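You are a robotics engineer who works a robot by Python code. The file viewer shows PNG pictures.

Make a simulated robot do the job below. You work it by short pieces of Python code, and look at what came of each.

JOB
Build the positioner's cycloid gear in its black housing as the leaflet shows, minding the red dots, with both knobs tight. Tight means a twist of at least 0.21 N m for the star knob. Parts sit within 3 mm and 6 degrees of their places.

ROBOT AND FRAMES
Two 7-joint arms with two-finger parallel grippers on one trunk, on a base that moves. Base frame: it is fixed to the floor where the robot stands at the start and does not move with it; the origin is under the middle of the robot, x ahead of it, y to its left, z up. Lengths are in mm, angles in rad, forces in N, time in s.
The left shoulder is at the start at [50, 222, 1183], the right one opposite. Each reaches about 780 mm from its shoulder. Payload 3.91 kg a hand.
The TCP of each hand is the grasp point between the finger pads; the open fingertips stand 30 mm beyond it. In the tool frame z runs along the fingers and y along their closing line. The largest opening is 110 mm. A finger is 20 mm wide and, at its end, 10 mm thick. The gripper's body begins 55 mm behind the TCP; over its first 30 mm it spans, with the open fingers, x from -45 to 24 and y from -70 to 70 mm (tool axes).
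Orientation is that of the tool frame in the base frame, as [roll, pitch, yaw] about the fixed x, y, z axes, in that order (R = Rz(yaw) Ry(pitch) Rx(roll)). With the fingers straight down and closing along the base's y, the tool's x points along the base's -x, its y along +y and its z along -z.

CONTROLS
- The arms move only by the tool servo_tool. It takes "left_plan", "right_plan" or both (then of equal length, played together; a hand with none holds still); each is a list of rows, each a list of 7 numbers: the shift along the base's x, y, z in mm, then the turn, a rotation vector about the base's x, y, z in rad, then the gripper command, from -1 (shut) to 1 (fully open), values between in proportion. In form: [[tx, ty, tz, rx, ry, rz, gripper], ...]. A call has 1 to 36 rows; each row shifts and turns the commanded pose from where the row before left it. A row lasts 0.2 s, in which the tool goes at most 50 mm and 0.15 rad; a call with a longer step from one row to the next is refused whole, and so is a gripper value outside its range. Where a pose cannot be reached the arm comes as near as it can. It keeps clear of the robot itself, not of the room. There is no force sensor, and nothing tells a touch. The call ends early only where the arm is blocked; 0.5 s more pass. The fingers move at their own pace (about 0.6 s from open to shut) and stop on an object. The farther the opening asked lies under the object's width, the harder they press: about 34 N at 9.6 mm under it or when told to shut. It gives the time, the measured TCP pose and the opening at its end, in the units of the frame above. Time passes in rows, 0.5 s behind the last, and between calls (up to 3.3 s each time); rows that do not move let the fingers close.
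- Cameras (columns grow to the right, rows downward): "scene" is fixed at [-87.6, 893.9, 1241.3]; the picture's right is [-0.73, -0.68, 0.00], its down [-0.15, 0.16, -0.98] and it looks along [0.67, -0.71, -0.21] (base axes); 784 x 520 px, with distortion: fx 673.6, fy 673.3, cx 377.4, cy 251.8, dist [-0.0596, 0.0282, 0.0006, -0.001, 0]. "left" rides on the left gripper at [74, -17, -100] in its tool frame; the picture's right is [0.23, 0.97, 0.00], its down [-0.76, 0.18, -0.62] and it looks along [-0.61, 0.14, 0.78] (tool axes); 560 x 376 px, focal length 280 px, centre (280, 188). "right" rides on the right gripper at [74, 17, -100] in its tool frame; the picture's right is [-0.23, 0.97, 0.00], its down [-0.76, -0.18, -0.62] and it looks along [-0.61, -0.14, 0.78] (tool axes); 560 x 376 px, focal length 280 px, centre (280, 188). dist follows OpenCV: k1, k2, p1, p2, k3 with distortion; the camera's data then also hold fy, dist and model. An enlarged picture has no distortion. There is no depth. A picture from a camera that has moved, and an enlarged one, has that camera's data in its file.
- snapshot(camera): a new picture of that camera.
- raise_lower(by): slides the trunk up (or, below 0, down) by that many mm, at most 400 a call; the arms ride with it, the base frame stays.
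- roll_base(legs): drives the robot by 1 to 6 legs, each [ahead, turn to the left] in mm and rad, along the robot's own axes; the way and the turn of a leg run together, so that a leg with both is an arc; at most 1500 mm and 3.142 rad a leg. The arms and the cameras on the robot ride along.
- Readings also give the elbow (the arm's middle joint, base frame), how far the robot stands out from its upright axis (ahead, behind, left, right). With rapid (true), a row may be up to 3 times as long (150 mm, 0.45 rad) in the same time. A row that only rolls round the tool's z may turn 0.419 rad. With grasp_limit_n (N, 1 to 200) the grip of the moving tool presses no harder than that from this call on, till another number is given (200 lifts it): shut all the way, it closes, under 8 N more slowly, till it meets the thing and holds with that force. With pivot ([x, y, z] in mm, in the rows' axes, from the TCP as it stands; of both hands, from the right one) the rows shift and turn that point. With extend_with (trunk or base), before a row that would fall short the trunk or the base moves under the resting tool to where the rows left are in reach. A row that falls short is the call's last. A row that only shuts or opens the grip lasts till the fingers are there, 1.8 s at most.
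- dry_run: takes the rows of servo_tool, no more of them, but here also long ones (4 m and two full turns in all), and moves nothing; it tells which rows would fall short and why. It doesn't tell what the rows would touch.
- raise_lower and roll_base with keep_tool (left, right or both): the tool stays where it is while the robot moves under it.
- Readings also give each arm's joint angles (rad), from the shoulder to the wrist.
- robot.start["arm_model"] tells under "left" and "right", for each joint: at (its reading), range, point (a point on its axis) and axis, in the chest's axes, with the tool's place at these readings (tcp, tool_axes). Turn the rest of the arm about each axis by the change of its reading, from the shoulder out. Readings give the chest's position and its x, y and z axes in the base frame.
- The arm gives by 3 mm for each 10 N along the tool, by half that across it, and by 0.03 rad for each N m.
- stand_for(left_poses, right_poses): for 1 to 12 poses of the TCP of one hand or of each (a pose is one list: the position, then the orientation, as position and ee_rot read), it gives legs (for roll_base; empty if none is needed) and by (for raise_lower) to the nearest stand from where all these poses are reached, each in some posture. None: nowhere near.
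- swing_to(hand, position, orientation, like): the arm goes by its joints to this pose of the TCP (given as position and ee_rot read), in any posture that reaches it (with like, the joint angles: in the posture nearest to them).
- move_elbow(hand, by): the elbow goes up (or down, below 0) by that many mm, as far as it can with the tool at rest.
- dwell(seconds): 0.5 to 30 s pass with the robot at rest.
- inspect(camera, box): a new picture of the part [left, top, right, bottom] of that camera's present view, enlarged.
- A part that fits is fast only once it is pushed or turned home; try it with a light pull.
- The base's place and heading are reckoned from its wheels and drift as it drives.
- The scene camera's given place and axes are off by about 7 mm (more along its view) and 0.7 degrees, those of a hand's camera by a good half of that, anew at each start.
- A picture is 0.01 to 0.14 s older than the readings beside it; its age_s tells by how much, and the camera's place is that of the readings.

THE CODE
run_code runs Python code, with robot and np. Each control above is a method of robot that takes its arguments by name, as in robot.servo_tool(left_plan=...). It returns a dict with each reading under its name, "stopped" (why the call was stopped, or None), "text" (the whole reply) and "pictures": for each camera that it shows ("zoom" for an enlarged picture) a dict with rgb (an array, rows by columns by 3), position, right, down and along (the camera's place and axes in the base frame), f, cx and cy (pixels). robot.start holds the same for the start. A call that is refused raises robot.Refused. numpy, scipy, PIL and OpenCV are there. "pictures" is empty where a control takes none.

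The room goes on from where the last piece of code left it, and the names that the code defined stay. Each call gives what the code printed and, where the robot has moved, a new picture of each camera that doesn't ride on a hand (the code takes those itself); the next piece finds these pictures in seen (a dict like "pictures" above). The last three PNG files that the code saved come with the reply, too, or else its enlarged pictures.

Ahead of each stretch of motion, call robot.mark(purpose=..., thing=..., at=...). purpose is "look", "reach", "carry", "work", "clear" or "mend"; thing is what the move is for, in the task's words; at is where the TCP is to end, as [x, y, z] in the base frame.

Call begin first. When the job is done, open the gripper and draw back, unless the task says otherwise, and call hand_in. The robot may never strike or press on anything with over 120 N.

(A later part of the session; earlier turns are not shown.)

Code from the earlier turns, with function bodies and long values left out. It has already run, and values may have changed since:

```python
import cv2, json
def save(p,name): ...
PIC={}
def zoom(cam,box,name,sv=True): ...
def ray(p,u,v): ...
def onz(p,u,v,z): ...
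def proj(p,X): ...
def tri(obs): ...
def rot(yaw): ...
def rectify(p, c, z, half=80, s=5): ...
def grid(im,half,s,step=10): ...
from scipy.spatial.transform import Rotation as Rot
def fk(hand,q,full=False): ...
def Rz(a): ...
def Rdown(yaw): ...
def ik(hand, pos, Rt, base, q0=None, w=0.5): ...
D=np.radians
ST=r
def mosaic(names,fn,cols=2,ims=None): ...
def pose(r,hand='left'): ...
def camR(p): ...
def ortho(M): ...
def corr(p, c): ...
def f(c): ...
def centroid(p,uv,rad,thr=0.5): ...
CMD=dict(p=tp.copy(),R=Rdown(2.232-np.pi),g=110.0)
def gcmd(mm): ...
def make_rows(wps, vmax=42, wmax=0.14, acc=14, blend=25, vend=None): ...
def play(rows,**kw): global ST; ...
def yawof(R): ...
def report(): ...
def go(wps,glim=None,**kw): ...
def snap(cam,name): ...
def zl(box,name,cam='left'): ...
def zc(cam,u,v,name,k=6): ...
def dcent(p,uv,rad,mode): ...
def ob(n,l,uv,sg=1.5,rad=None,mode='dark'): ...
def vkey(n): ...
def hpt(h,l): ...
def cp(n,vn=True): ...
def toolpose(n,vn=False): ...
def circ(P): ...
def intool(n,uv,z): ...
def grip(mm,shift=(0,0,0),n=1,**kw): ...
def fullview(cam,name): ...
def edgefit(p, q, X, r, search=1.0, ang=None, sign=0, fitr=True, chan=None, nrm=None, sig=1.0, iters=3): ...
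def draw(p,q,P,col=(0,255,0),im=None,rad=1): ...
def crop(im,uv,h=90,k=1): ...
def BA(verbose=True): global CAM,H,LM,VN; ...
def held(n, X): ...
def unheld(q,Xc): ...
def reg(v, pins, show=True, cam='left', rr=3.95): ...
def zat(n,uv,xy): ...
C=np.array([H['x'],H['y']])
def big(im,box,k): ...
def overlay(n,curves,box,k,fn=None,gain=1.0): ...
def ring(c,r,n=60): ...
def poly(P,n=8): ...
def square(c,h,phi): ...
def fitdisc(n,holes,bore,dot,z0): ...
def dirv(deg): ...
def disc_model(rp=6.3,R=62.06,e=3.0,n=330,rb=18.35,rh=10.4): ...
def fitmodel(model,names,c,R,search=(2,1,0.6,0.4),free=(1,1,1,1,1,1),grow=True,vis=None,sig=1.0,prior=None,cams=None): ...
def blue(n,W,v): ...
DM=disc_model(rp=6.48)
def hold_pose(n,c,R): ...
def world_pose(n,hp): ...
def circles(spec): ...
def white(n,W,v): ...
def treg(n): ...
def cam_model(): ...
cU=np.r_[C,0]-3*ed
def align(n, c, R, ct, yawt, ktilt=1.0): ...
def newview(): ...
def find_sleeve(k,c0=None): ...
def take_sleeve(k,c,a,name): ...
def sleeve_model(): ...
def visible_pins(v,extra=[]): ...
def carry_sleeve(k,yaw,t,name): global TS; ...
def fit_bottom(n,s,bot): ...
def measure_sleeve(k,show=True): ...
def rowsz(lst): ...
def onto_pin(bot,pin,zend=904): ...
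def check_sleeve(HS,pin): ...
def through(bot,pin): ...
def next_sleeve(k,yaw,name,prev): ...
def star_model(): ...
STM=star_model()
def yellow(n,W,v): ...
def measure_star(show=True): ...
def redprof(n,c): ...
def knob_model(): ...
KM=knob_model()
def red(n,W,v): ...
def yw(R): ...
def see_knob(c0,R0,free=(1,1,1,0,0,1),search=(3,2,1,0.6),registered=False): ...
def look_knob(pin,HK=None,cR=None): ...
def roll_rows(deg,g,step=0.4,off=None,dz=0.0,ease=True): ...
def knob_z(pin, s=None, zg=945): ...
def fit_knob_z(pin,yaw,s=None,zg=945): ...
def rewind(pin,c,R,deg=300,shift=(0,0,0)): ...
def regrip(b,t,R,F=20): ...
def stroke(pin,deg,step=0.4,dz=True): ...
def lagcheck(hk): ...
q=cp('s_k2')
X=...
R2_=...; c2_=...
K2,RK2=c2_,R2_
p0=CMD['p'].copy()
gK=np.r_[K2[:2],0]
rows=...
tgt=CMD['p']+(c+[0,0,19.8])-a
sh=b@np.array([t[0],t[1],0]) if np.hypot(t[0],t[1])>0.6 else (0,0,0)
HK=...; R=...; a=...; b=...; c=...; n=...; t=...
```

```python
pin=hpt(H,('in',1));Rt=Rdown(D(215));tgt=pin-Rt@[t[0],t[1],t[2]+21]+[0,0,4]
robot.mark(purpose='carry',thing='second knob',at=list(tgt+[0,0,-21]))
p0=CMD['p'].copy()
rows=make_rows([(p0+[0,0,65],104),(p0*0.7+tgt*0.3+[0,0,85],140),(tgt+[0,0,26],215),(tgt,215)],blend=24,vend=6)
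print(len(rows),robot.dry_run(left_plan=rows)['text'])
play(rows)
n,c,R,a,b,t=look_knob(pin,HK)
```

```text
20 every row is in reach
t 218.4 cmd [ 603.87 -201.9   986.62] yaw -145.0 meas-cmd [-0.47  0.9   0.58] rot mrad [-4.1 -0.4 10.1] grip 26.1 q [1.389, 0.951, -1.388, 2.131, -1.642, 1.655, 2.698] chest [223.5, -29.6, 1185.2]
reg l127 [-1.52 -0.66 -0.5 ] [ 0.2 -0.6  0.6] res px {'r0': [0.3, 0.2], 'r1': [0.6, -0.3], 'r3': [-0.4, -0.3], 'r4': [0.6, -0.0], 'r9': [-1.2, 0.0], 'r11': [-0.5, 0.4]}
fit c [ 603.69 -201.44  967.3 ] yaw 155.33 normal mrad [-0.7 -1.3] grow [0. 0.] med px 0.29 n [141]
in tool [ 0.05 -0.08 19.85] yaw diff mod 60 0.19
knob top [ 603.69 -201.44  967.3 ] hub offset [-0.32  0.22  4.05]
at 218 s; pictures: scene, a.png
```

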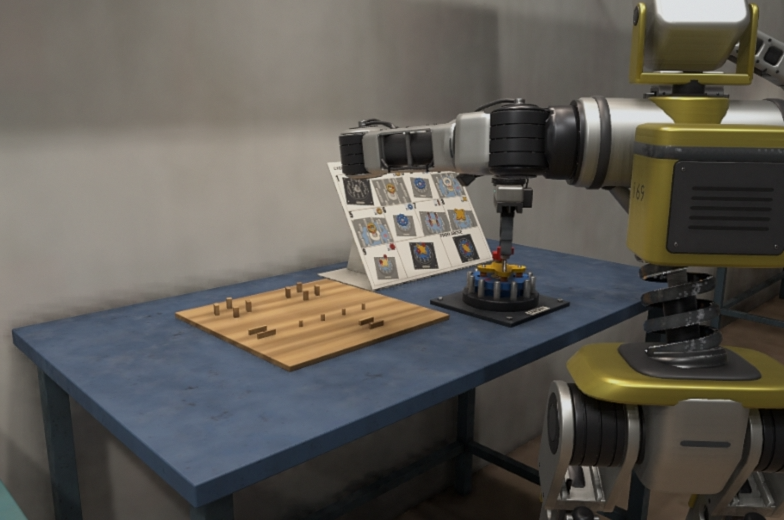

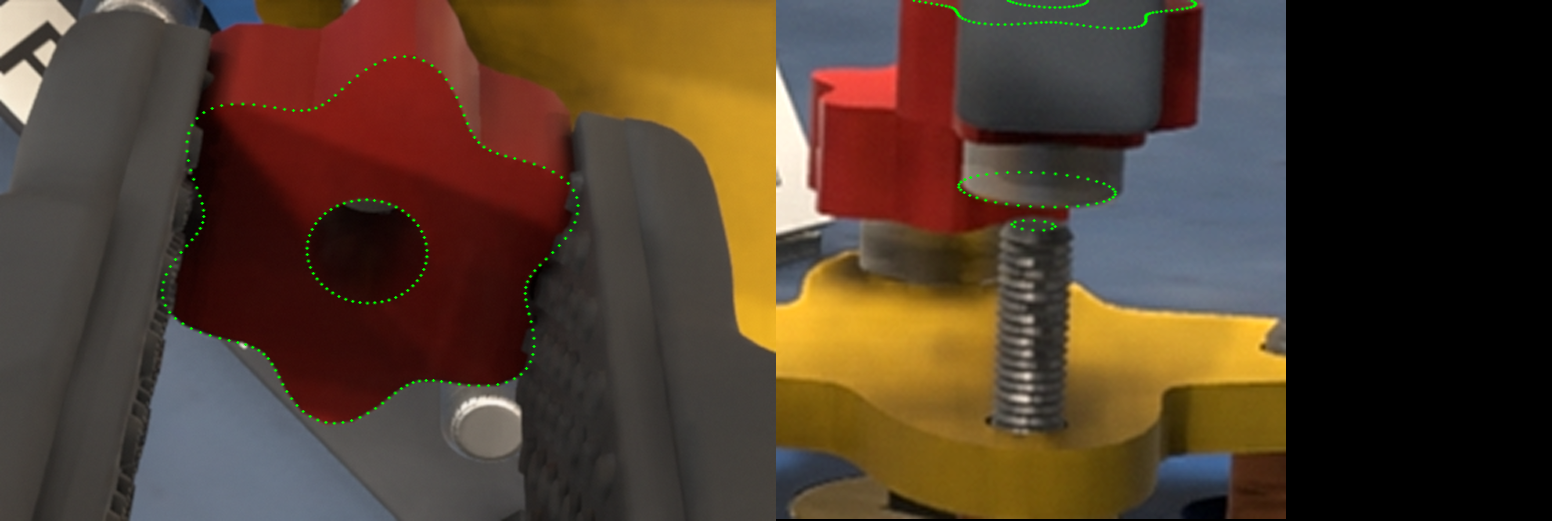

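```python
play(rowsz([(0.55,-0.1,-2.5),(0,0,-2),(0,0,-2.5),(0,0,-4),(0,0,-5),(0,0,-3.5),(0,0,-2),(0,0,-1.4)]))
n,c,R,a,b,t=look_knob(pin,HK)
print(fit_knob_z(pin,yw(R),'s'+vkey(n)[1:],946.5))
```

```text
t 220.3 cmd [ 604.42 -202.    963.72] yaw -145.0 meas-cmd [0.68 1.6  2.48] rot mrad [-4.1 -0.4 10.1] grip 26.1 q [1.346, 0.951, -1.412, 2.124, -1.696, 1.616, 2.69] chest [223.5, -29.6, 1185.3]
reg l129 [-0.34 -0.91  0.5 ] [ 0.1 -0.3  0.4] res px {'r0': [0.0, 0.0], 'r1': [0.4, -0.3], 'r3': [-0.3, -0.1], 'r4': [0.7, 0.0], 'r9': [-0.8, 0.3], 'r11': [-0.4, 0.2]}
fit c [ 604.17 -201.48  946.7 ] yaw 155.31 normal mrad [-2.  -2.2] grow [0. 0.] med px 0.25 n [141]
in tool [ 0.12 -0.09 19.83] yaw diff mod 60 0.16
knob top [ 604.17 -201.48  946.7 ] hub offset [  0.19   0.2  -16.55]
946.7070774470347
at 220 s; pictures: scene, a.png
```

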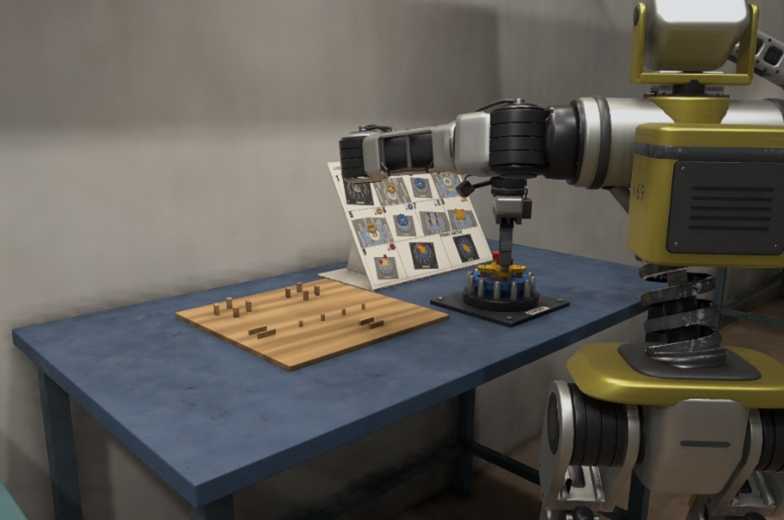

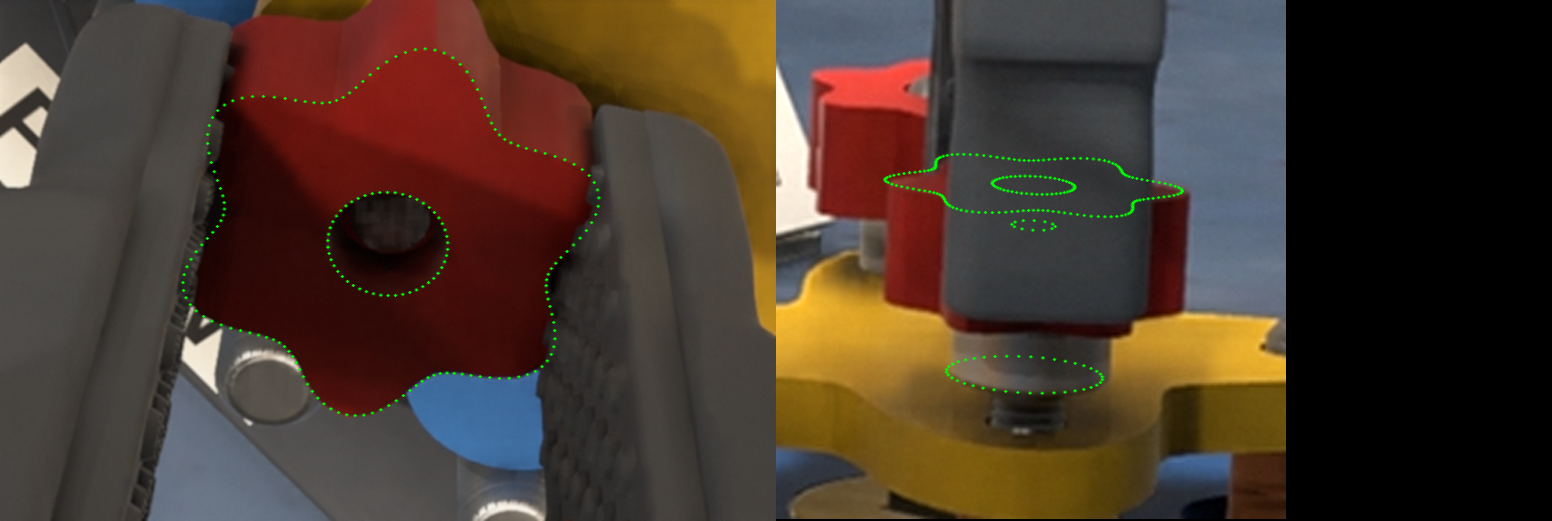

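```python
robot.mark(purpose='work',thing='second knob',at=list(CMD['p']))
n,c,R,a,b,t=stroke(pin,300,step=0.36,dz=False)
```

```text
fit c [ 604.15 -202.06  947.59] yaw 155.3 normal mrad [-2.  -2.2] grow [0. 0.] med px 0.28 n [141]
in tool [ 0.08 -0.09 19.91] yaw diff mod 60 0.21
t 223.9 cmd [ 604.5  -202.03  963.72] yaw -85.0 meas-cmd [0.7  0.63 1.48] rot mrad [-0.2  2.6  8.9] grip 26.1 q [1.464, 0.958, -1.552, 2.122, -1.658, 1.543, -2.539] chest [223.1, -29.7, 1184.9]
fit c [ 605.01 -200.69  945.51] yaw -144.55 normal mrad [ 4.  -3.8] grow [0. 0.] med px 0.27 n [172]
in tool [ 0.31 -0.15 19.54] yaw diff mod 60 0.13
knob top z (scene) 945.49
at 224 s; pictures: scene, a.png
```

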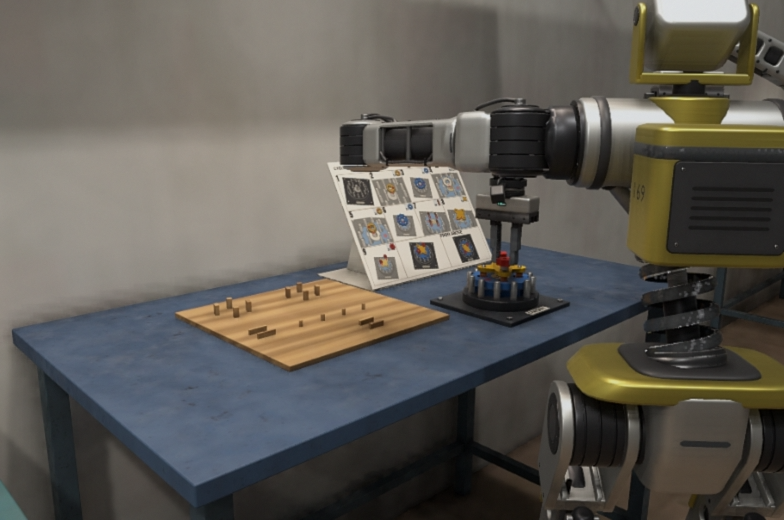

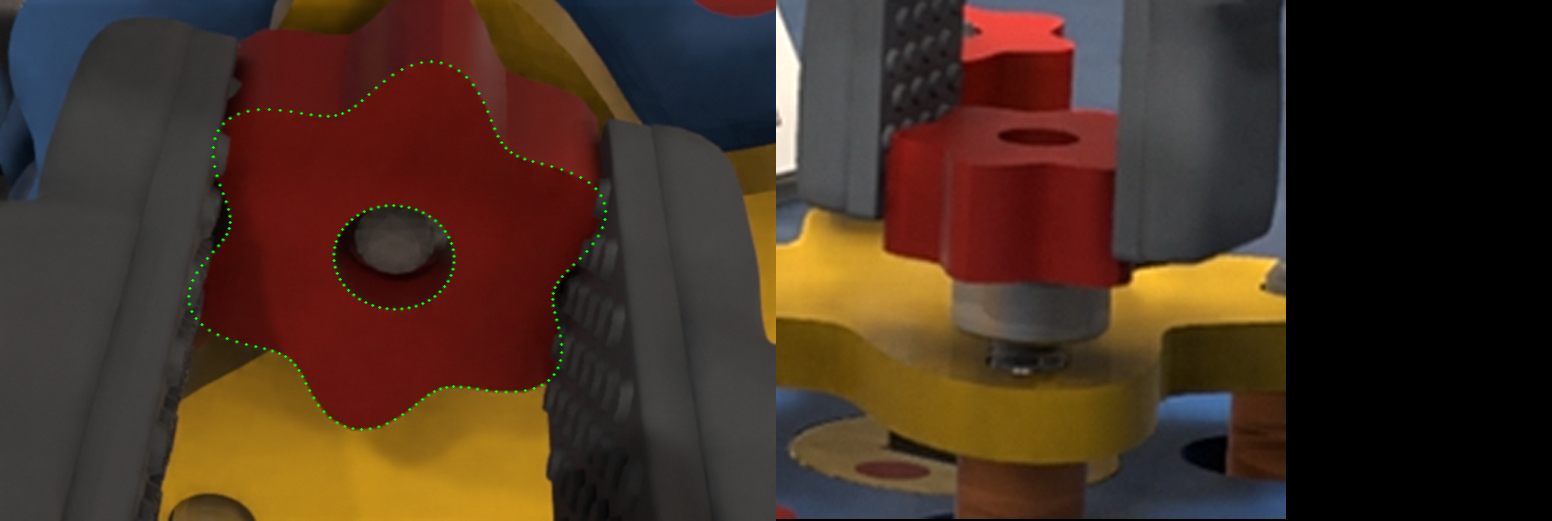

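```python
def regrip(b,t,R,F=20):
    dy=-((yawof(b)-yw(R)+30)%60-30);sh=b@np.array([t[0],t[1],0]);sh[2]=0;rows=[]
    if np.linalg.norm(sh)>1.2 or abs(dy)>3: rows.append([float(sh[0])*0.7,float(sh[1])*0.7,0,0,0,float(D(dy)) if abs(dy)>3 else 0,gcmd(42)])
    play(rows+[[0,0,0,0,0,0,-1]],grasp_limit_n=F)
zk=945.5
for i in range(3):
    n,c,R,a,b,t=rewind(pin,np.r_[pin[:2],zk],Rz(D(yw(R))))
    if np.hypot(t[0],t[1])>4 or not 15<t[2]<23: print('unexpected');break
    regrip(b,t,R)
    n,c,R,a,b,t=stroke(pin,300,dz=True)
    z=fit_knob_z(pin,yw(R),'s'+vkey(n)[1:],zk-1.05)
    if abs(zk-z-1.05)>0.4 or ST['left_grip_width']>27: print('unexpected z',z);break
    zk=z
```

```text
t 227.5 cmd [ 604.5  -202.03  963.72] yaw -145.0 meas-cmd [0.3  0.93 0.58] rot mrad [-2.8  2.9  7.1] grip 42.3 q [1.361, 0.96, -1.433, 2.128, -1.689, 1.6, 2.69] chest [223.4, -31.3, 1182.3]
fit c [ 603.51 -201.02  944.54] yaw -144.53 normal mrad [0. 0.] grow [0. 0.] med px 0.22 n [192]
in tool [-0.78  0.87 18.57] yaw diff mod 60 0.19
t 228.4 cmd [ 604.5  -202.03  963.72] yaw -145.0 meas-cmd [0.9  0.93 0.08] rot mrad [-6.9  0.  13.1] grip 26.2 q [1.361, 0.96, -1.433, 2.129, -1.693, 1.599, 2.693] chest [223.7, -31.5, 1182.3]
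fit c [ 602.55 -201.06  945.2 ] yaw -144.71 normal mrad [0. 0.] grow [0. 0.] med px 0.26 n [120]
in tool [-0.75 -0.08 18.42] yaw diff mod 60 0.29
t 231.8 cmd [ 603.81 -201.72  962.47] yaw -85.0 meas-cmd [-0.71  2.12  0.93] rot mrad [-2.7 -3.9  8.9] grip 26.2 q [1.457, 0.96, -1.552, 2.131, -1.67, 1.543, -2.532] chest [223.1, -30.7, 1183.8]
fit c [ 603.7  -201.48  944.95] yaw -84.69 normal mrad [-0.6 -3.3] grow [0. 0.] med px 0.26 n [175]
in tool [-0.58 -0.09 18.15] yaw diff mod 60 0.21
knob top z (scene) 944.44
t 235.6 cmd [ 603.81 -201.72  962.47] yaw -145.0 meas-cmd [-1.11  1.82  1.23] rot mrad [-2.2  2.1  9.1] grip 42.3 q [1.351, 0.955, -1.435, 2.126, -1.7, 1.597, 2.695] chest [222.8, -31.3, 1185.4]
fit c [ 604.8  -201.6   944.55] yaw -84.88 normal mrad [0. 0.] grow [0. 0.] med px 0.28 n [194]
in tool [ 0.49  1.03 18.88] yaw diff mod 60 0.54
t 236.6 cmd [ 603.81 -201.72  962.47] yaw -145.0 meas-cmd [0.69 0.12 0.53] rot mrad [-6.2  4.2 10.1] grip 26.6 q [1.351, 0.956, -1.435, 2.126, -1.703, 1.593, 2.691] chest [222.8, -31.8, 1185.4]
fit c [ 604.19 -201.1   945.02] yaw -84.63 normal mrad [0. 0.] grow [0. 0.] med px 0.31 n [145]
in tool [ 0.46 -0.06 18.74] yaw diff mod 60 0.28
t 240.0 cmd [ 604.23 -201.91  961.22] yaw -85.0 meas-cmd [-0.33  0.11  0.78] rot mrad [1.9 0.8 8.9] grip 26.5 q [1.463, 0.956, -1.564, 2.119, -1.665, 1.534, -2.541] chest [221.7, -30.6, 1185.5]
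fit c [ 605.07 -201.07  944.65] yaw -24.39 normal mrad [ 4.9 -7.2] grow [0. 0.] med px 0.27 n [183]
in tool [ 0.85 -0.19 18.18] yaw diff mod 60 -0.12
knob top z (scene) 943.41
t 243.6 cmd [ 604.23 -201.91  961.22] yaw -145.0 meas-cmd [-0.63  0.51  0.68] rot mrad [-3.5 -1.3 12.1] grip 42.3 q [1.358, 0.953, -1.44, 2.124, -1.7, 1.595, 2.697] chest [223.8, -31.7, 1183.9]
fit c [ 604.43 -201.09  943.81] yaw -24.81 normal mrad [0. 0.] grow [0. 0.] med px 0.21 n [182]
in tool [ 0.48  0.13 18.64] yaw diff mod 60 0.53
t 244.6 cmd [ 604.23 -201.91  961.22] yaw -145.0 meas-cmd [-0.53  0.31  0.68] rot mrad [-3.5 -1.3 12.1] grip 26.1 q [1.356, 0.953, -1.438, 2.126, -1.7, 1.595, 2.697] chest [224.0, -32.0, 1183.9]
fit c [ 604.36 -201.1   943.77] yaw -24.84 normal mrad [0. 0.] grow [0. 0.] med px 0.25 n [148]
in tool [ 0.5  -0.06 18.71] yaw diff mod 60 0.55
t 248.0 cmd [ 604.69 -202.12  959.97] yaw -85.0 meas-cmd [-1.29  0.72  1.83] rot mrad [-0.8 -1.7  8.9] grip 26.1 q [1.478, 0.956, -1.573, 2.122, -1.658, 1.534, -2.538] chest [223.3, -31.3, 1179.3]
fit c [ 602.99 -201.91  942.93] yaw 35.01 normal mrad [ 3.7 -2.5] grow [0. 0.] med px 0.29 n [179]
in tool [ 0.7  -0.15 18.38] yaw diff mod 60 0.29
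knob top z (scene) 942.36
at 248 s; pictures: scene, a.png
```

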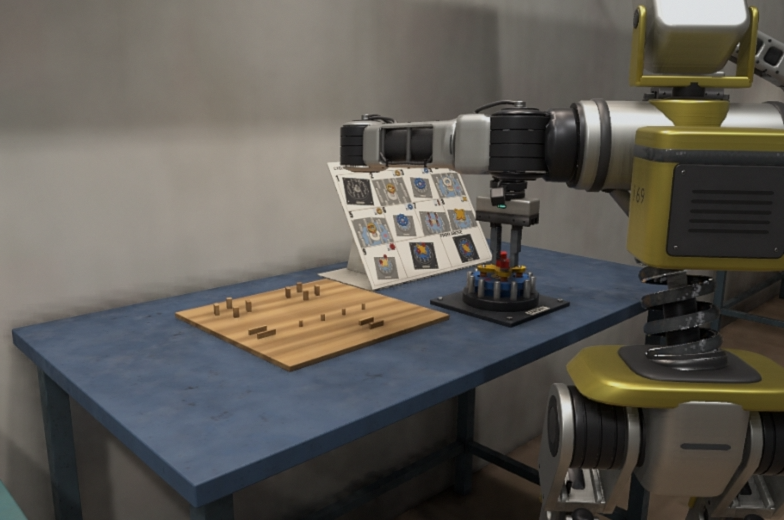

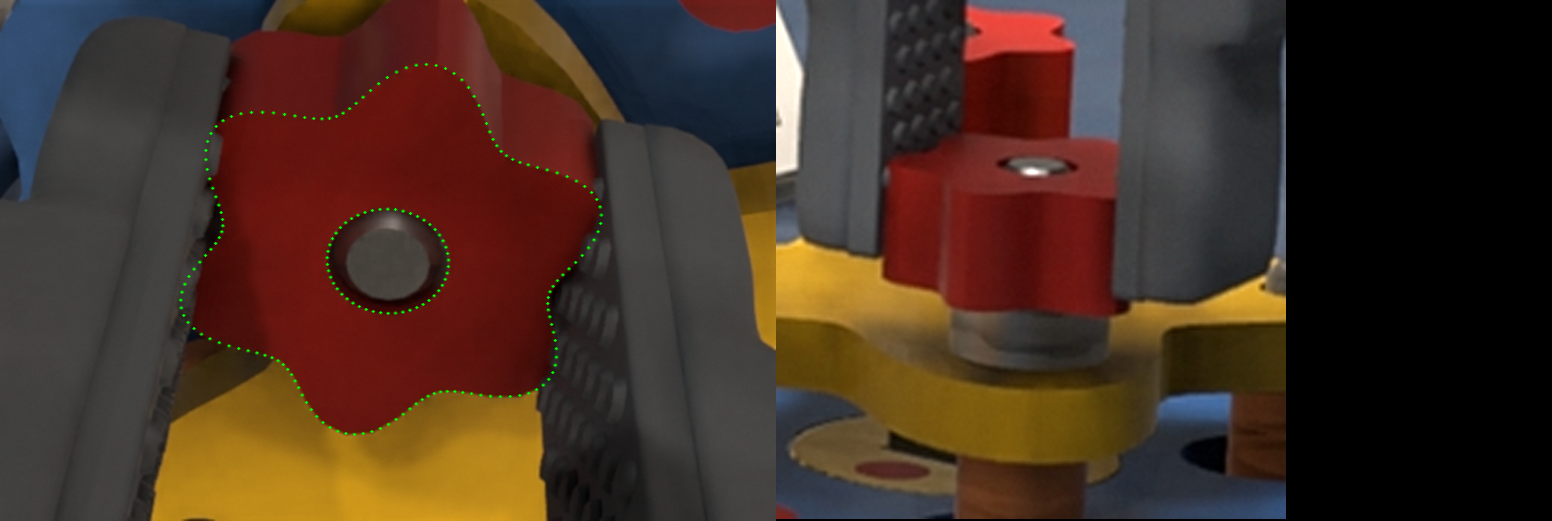

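```python
n,c,R,a,b,t=rewind(pin,np.r_[pin[:2],942.36],Rz(D(yw(R))))
regrip(b,t,R)
n,c,R,a,b,t=stroke(pin,228,dz=True)
HKK=hold_pose(n,c,R)
n,c,R,a,b,t,lag0,e0=lagcheck(HKK)
if lag0<0.8 and ST['left_grip_width']<26.9:
    play(roll_rows(-44,0,0.2,ease=False))
    n,c,R,a,b,t,lag,e=lagcheck(HKK)
s='s'+vkey(n)[1:];zc('scene',500,258,s);print(fit_knob_z(pin,yw(R),s,941.7));u=proj(cp(s),pin).astype(int)
i2=np.clip(big(np.asarray(PIC[s]['rgb']),(u[0]-85,u[1]-55,u[0]+85,u[1]+118),3)*1.4,0,255).astype(np.uint8)
mosaic(None,'a.png',2,[overlay(n,[KM[0]@R.T+c],(0,0,560,376),1.385),i2])
```

```text
t 251.6 cmd [ 604.69 -202.12  959.97] yaw -145.0 meas-cmd [-1.99  1.12  0.83] rot mrad [-1.1  0.5 11.1] grip 42.1 q [1.356, 0.953, -1.44, 2.128, -1.702, 1.595, 2.698] chest [223.1, -30.4, 1183.1]
fit c [ 603.46 -201.11  941.52] yaw 34.97 normal mrad [0. 0.] grow [0. 0.] med px 0.24 n [195]
in tool [ 0.63  0.92 17.85] yaw diff mod 60 0.72
t 252.8 cmd [ 604.69 -202.12  959.97] yaw -145.0 meas-cmd [-0.39  0.22 -0.27] rot mrad [-2.7 -0.7 12.1] grip 26.6 q [1.356, 0.953, -1.44, 2.124, -1.702, 1.595, 2.697] chest [223.3, -30.6, 1183.1]
fit c [ 603.92 -201.82  942.44] yaw 35.36 normal mrad [0. 0.] grow [0. 0.] med px 0.22 n [156]
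in tool [ 0.52 -0.06 17.84] yaw diff mod 60 0.33
t 255.4 cmd [ 605.62 -201.92  959.02] yaw -13.0 meas-cmd [-1.12 -0.78  0.88] rot mrad [ 2.7  0.4 13.3] grip 26.6 q [1.445, 0.955, -1.545, 2.119, -1.67, 1.545, -1.279] chest [222.9, -31.5, 1181.2]
fit c [ 602.77 -202.41  941.58] yaw 167.49 normal mrad [ 4.2 -0.6] grow [0. 0.] med px 0.26 n [144]
in tool [ 0.77 -0.16 17.48] yaw diff mod 60 0.28
knob top z (scene) 941.53
fit c [ 602.8  -202.41  941.53] yaw 167.49 normal mrad [ 4.2 -0.6] grow [0. 0.] med px 0.25 n [141]
in tool [ 0.74 -0.15 17.53] yaw diff mod 60 0.28
  knob lag in pads deg -0.28 wrist lag mrad 13.4 grip 26.6
t 256.5 cmd [ 605.62 -201.92  959.02] yaw -57.0 meas-cmd [-0.92 -0.88  0.68] rot mrad [-2.8  2.4 28.2] grip 26.7 q [1.449, 0.958, -1.56, 2.119, -1.676, 1.527, -2.033] chest [222.2, -30.7, 1185.0]
fit c [ 604.22 -202.64  941.99] yaw 125.23 normal mrad [6.9 1.6] grow [0. 0.] med px 0.37 n [150]
in tool [ 0.94 -0.22 17.47] yaw diff mod 60 -0.59
  knob lag in pads deg 0.59 wrist lag mrad 28.8 grip 26.7
941.4701590239008
at 256 s; pictures: scene, a.png
```

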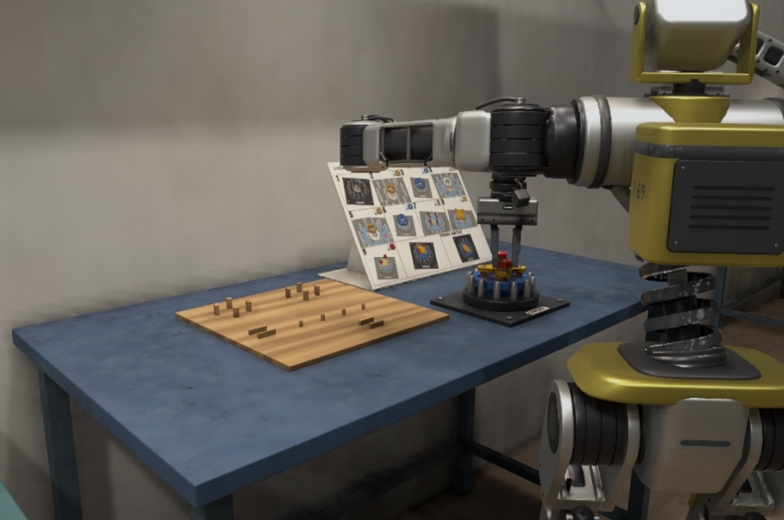

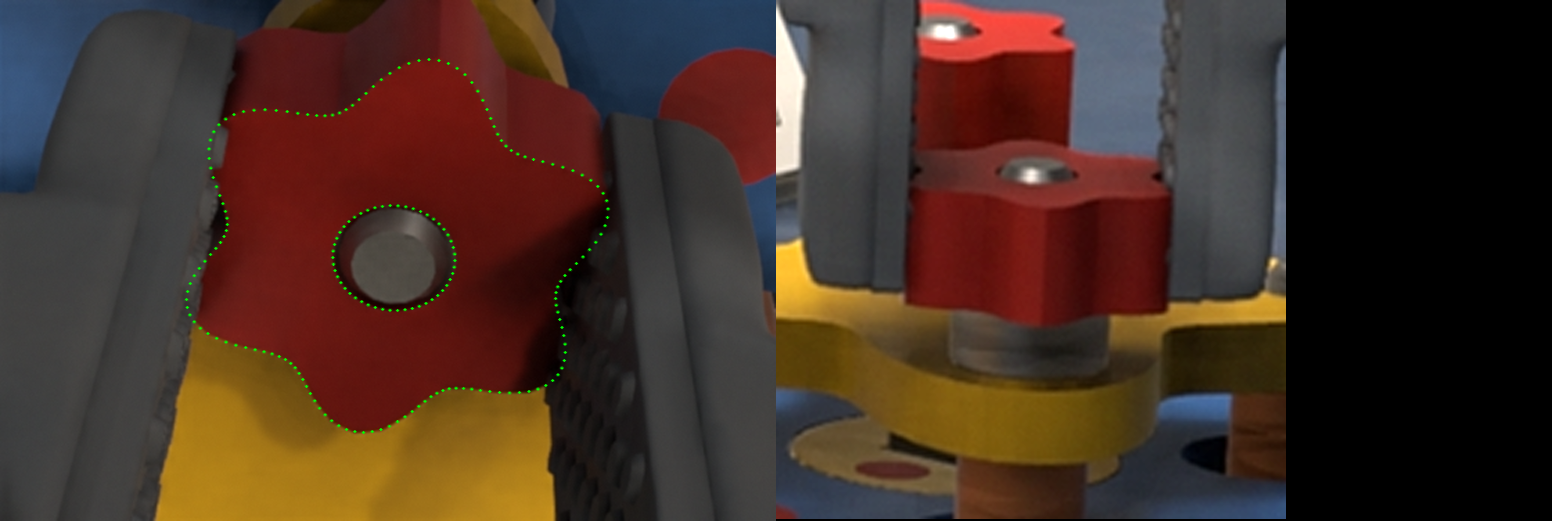

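```python
robot.mark(purpose='clear',thing='second knob',at=list(CMD['p']+[-15,-20,150]))
grip(46)
n,c,R,a,b,t=see_knob(c,R)
print('wrist lag after release',Rot.from_matrix(b@CMD['R'].T).as_rotvec()[2]*1000,'knob yaw',yw(R))
p0=CMD['p'].copy()
go([(p0+[0,0,60],-57,50),(p0+[-15,-20,150],-52,110)],blend=25,vend=10)
HELD=(0,0,0)
v=newview();reg(v,visible_pins(v),show=False);uv=proj(cp(v),np.r_[C,915]);zc('left',*uv,v+'_f',3.3);zc('scene',500,280,'s_end')
mosaic(None,'a.png',2,[cv2.resize(np.asarray(PIC[v+'_f']['rgb']),None,fx=1.385,fy=1.385,interpolation=cv2.INTER_CUBIC),PIC['s_end']['rgb']])
for k,y0 in ((3,67.3),(1,125.2)):
    X=np.r_[hpt(H,('in',k))[:2],941.5];zc('left',*proj(cp(v),X),v+'_k%d'%k);fitmodel(KM,[v+'_k%d'%k],X,Rz(D(y0)),search=(2,1,0.6),vis=red,grow=False,free=(1,1,0,0,0,1))
fitmodel(STM,[v+'_f','s_end'],np.r_[C,920.8],Rz(D(-49.77)),search=(1.5,1),vis=yellow,grow=False)
fitmodel(DM,[v+'_f','s_end'],np.r_[cU[:2],901.3],Rz(D(85.23)),search=(1.5,1),vis=blue,grow=False)
save(PIC[v],'b.png')
```

```text
t 257.4 cmd [ 605.62 -201.92  959.02] yaw -57.0 meas-cmd [ 0.78  0.72 -0.22] rot mrad [ 0.5  4.7 11.3] grip 46.3 q [1.447, 0.963, -1.56, 2.121, -1.676, 1.527, -2.056] chest [222.4, -30.3, 1185.0]
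fit c [ 604.21 -202.57  941.63] yaw 124.87 normal mrad [6.9 1.5] grow [0. 0.] med px 0.27 n [188]
in tool [ 0.38 -2.35 17.4 ] yaw diff mod 60 -1.32
wrist lag after release 9.722666493761597 knob yaw 124.87285139790232
t 259.6 cmd [ 590.62 -221.92 1109.02] yaw -52.0 meas-cmd [ 1.18  2.02 -1.32] rot mrad [-2.3 -5.1  5. ] grip 109.9 q [1.737, 0.836, -1.368, 2.014, -1.33, 1.813, -1.915] chest [222.9, -31.1, 1184.7]
reg l158 [-0.09 -0.51 -0.97] [ 0.1 -0.1  0.2] res px {'r0': [0.2, -0.4], 'r1': [0.0, -0.2], 'r2': [0.0, -0.1], 'r3': [0.3, -0.0], 'r4': [-0.0, 0.2], 'r5': [0.0, -0.0], 'r6': [-0.1, -0.1], 'r7': [-0.0, -0.2], 'r8': [0.1, -0.0], 'r9': [0.1, -0.4], 'r10': [0.6, -0.3], 'r11': [-2.2, 4.1]}
fit c [ 649.82 -255.83  941.5 ] yaw 67.33 normal mrad [0. 0.] grow [0. 0.] med px 0.56 n [187]
fit c [ 603.91 -201.55  941.5 ] yaw 124.98 normal mrad [0. 0.] grow [0. 0.] med px 0.37 n [197]
fit c [ 626.72 -228.33  920.55] yaw -49.7 normal mrad [-3.9  4.7] grow [0. 0.] med px 0.33 n [200, 157]
fit c [ 627.38 -226.04  901.58] yaw 85.51 normal mrad [-1.3  1.7] grow [0. 0. 0.] med px 0.27 n [282, 173]
at 260 s; pictures: scene, a.png, b.png
```

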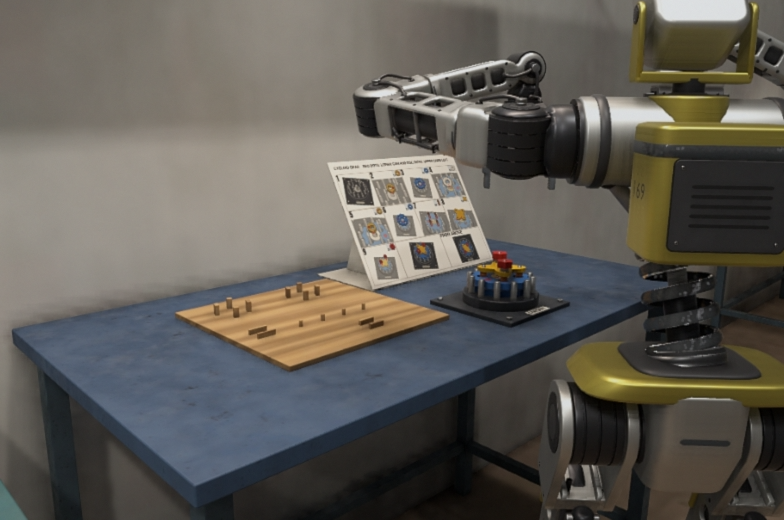

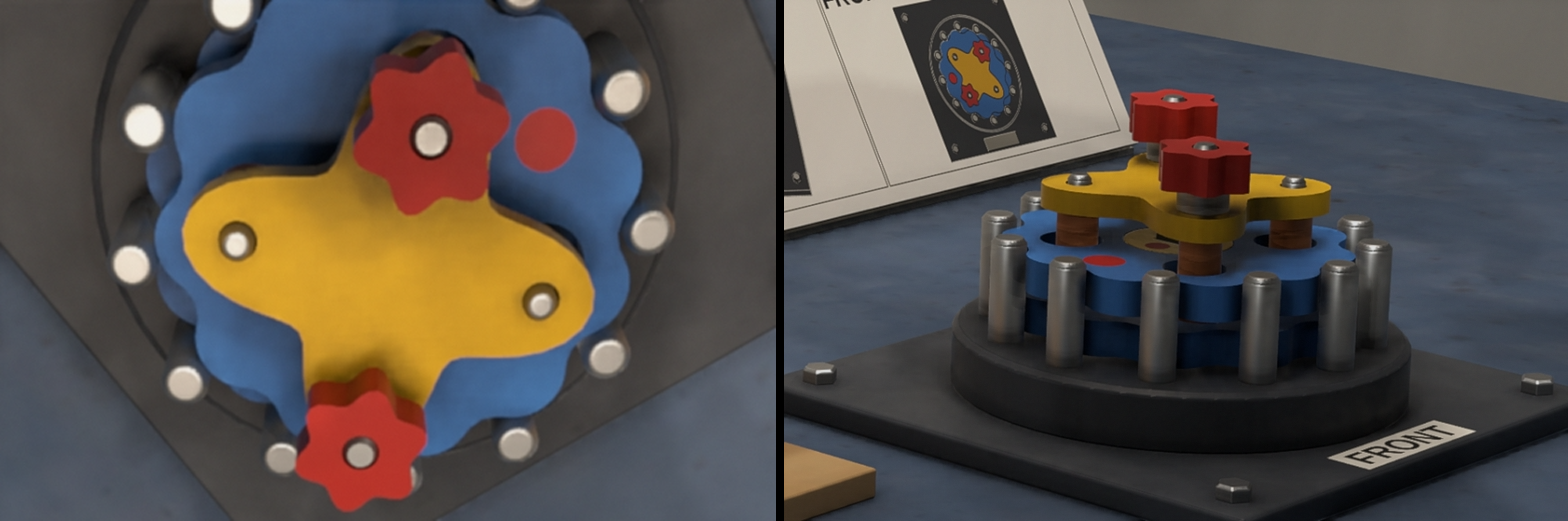

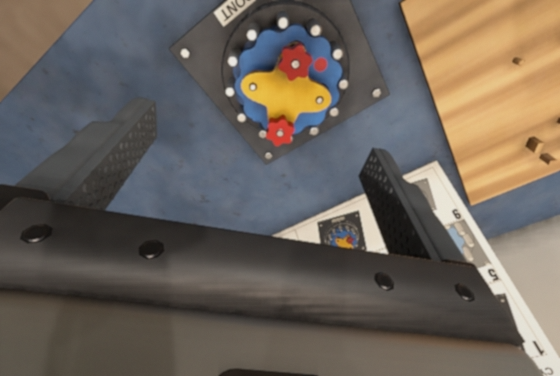

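Request:
hand_in()

```text
Handed in.
```

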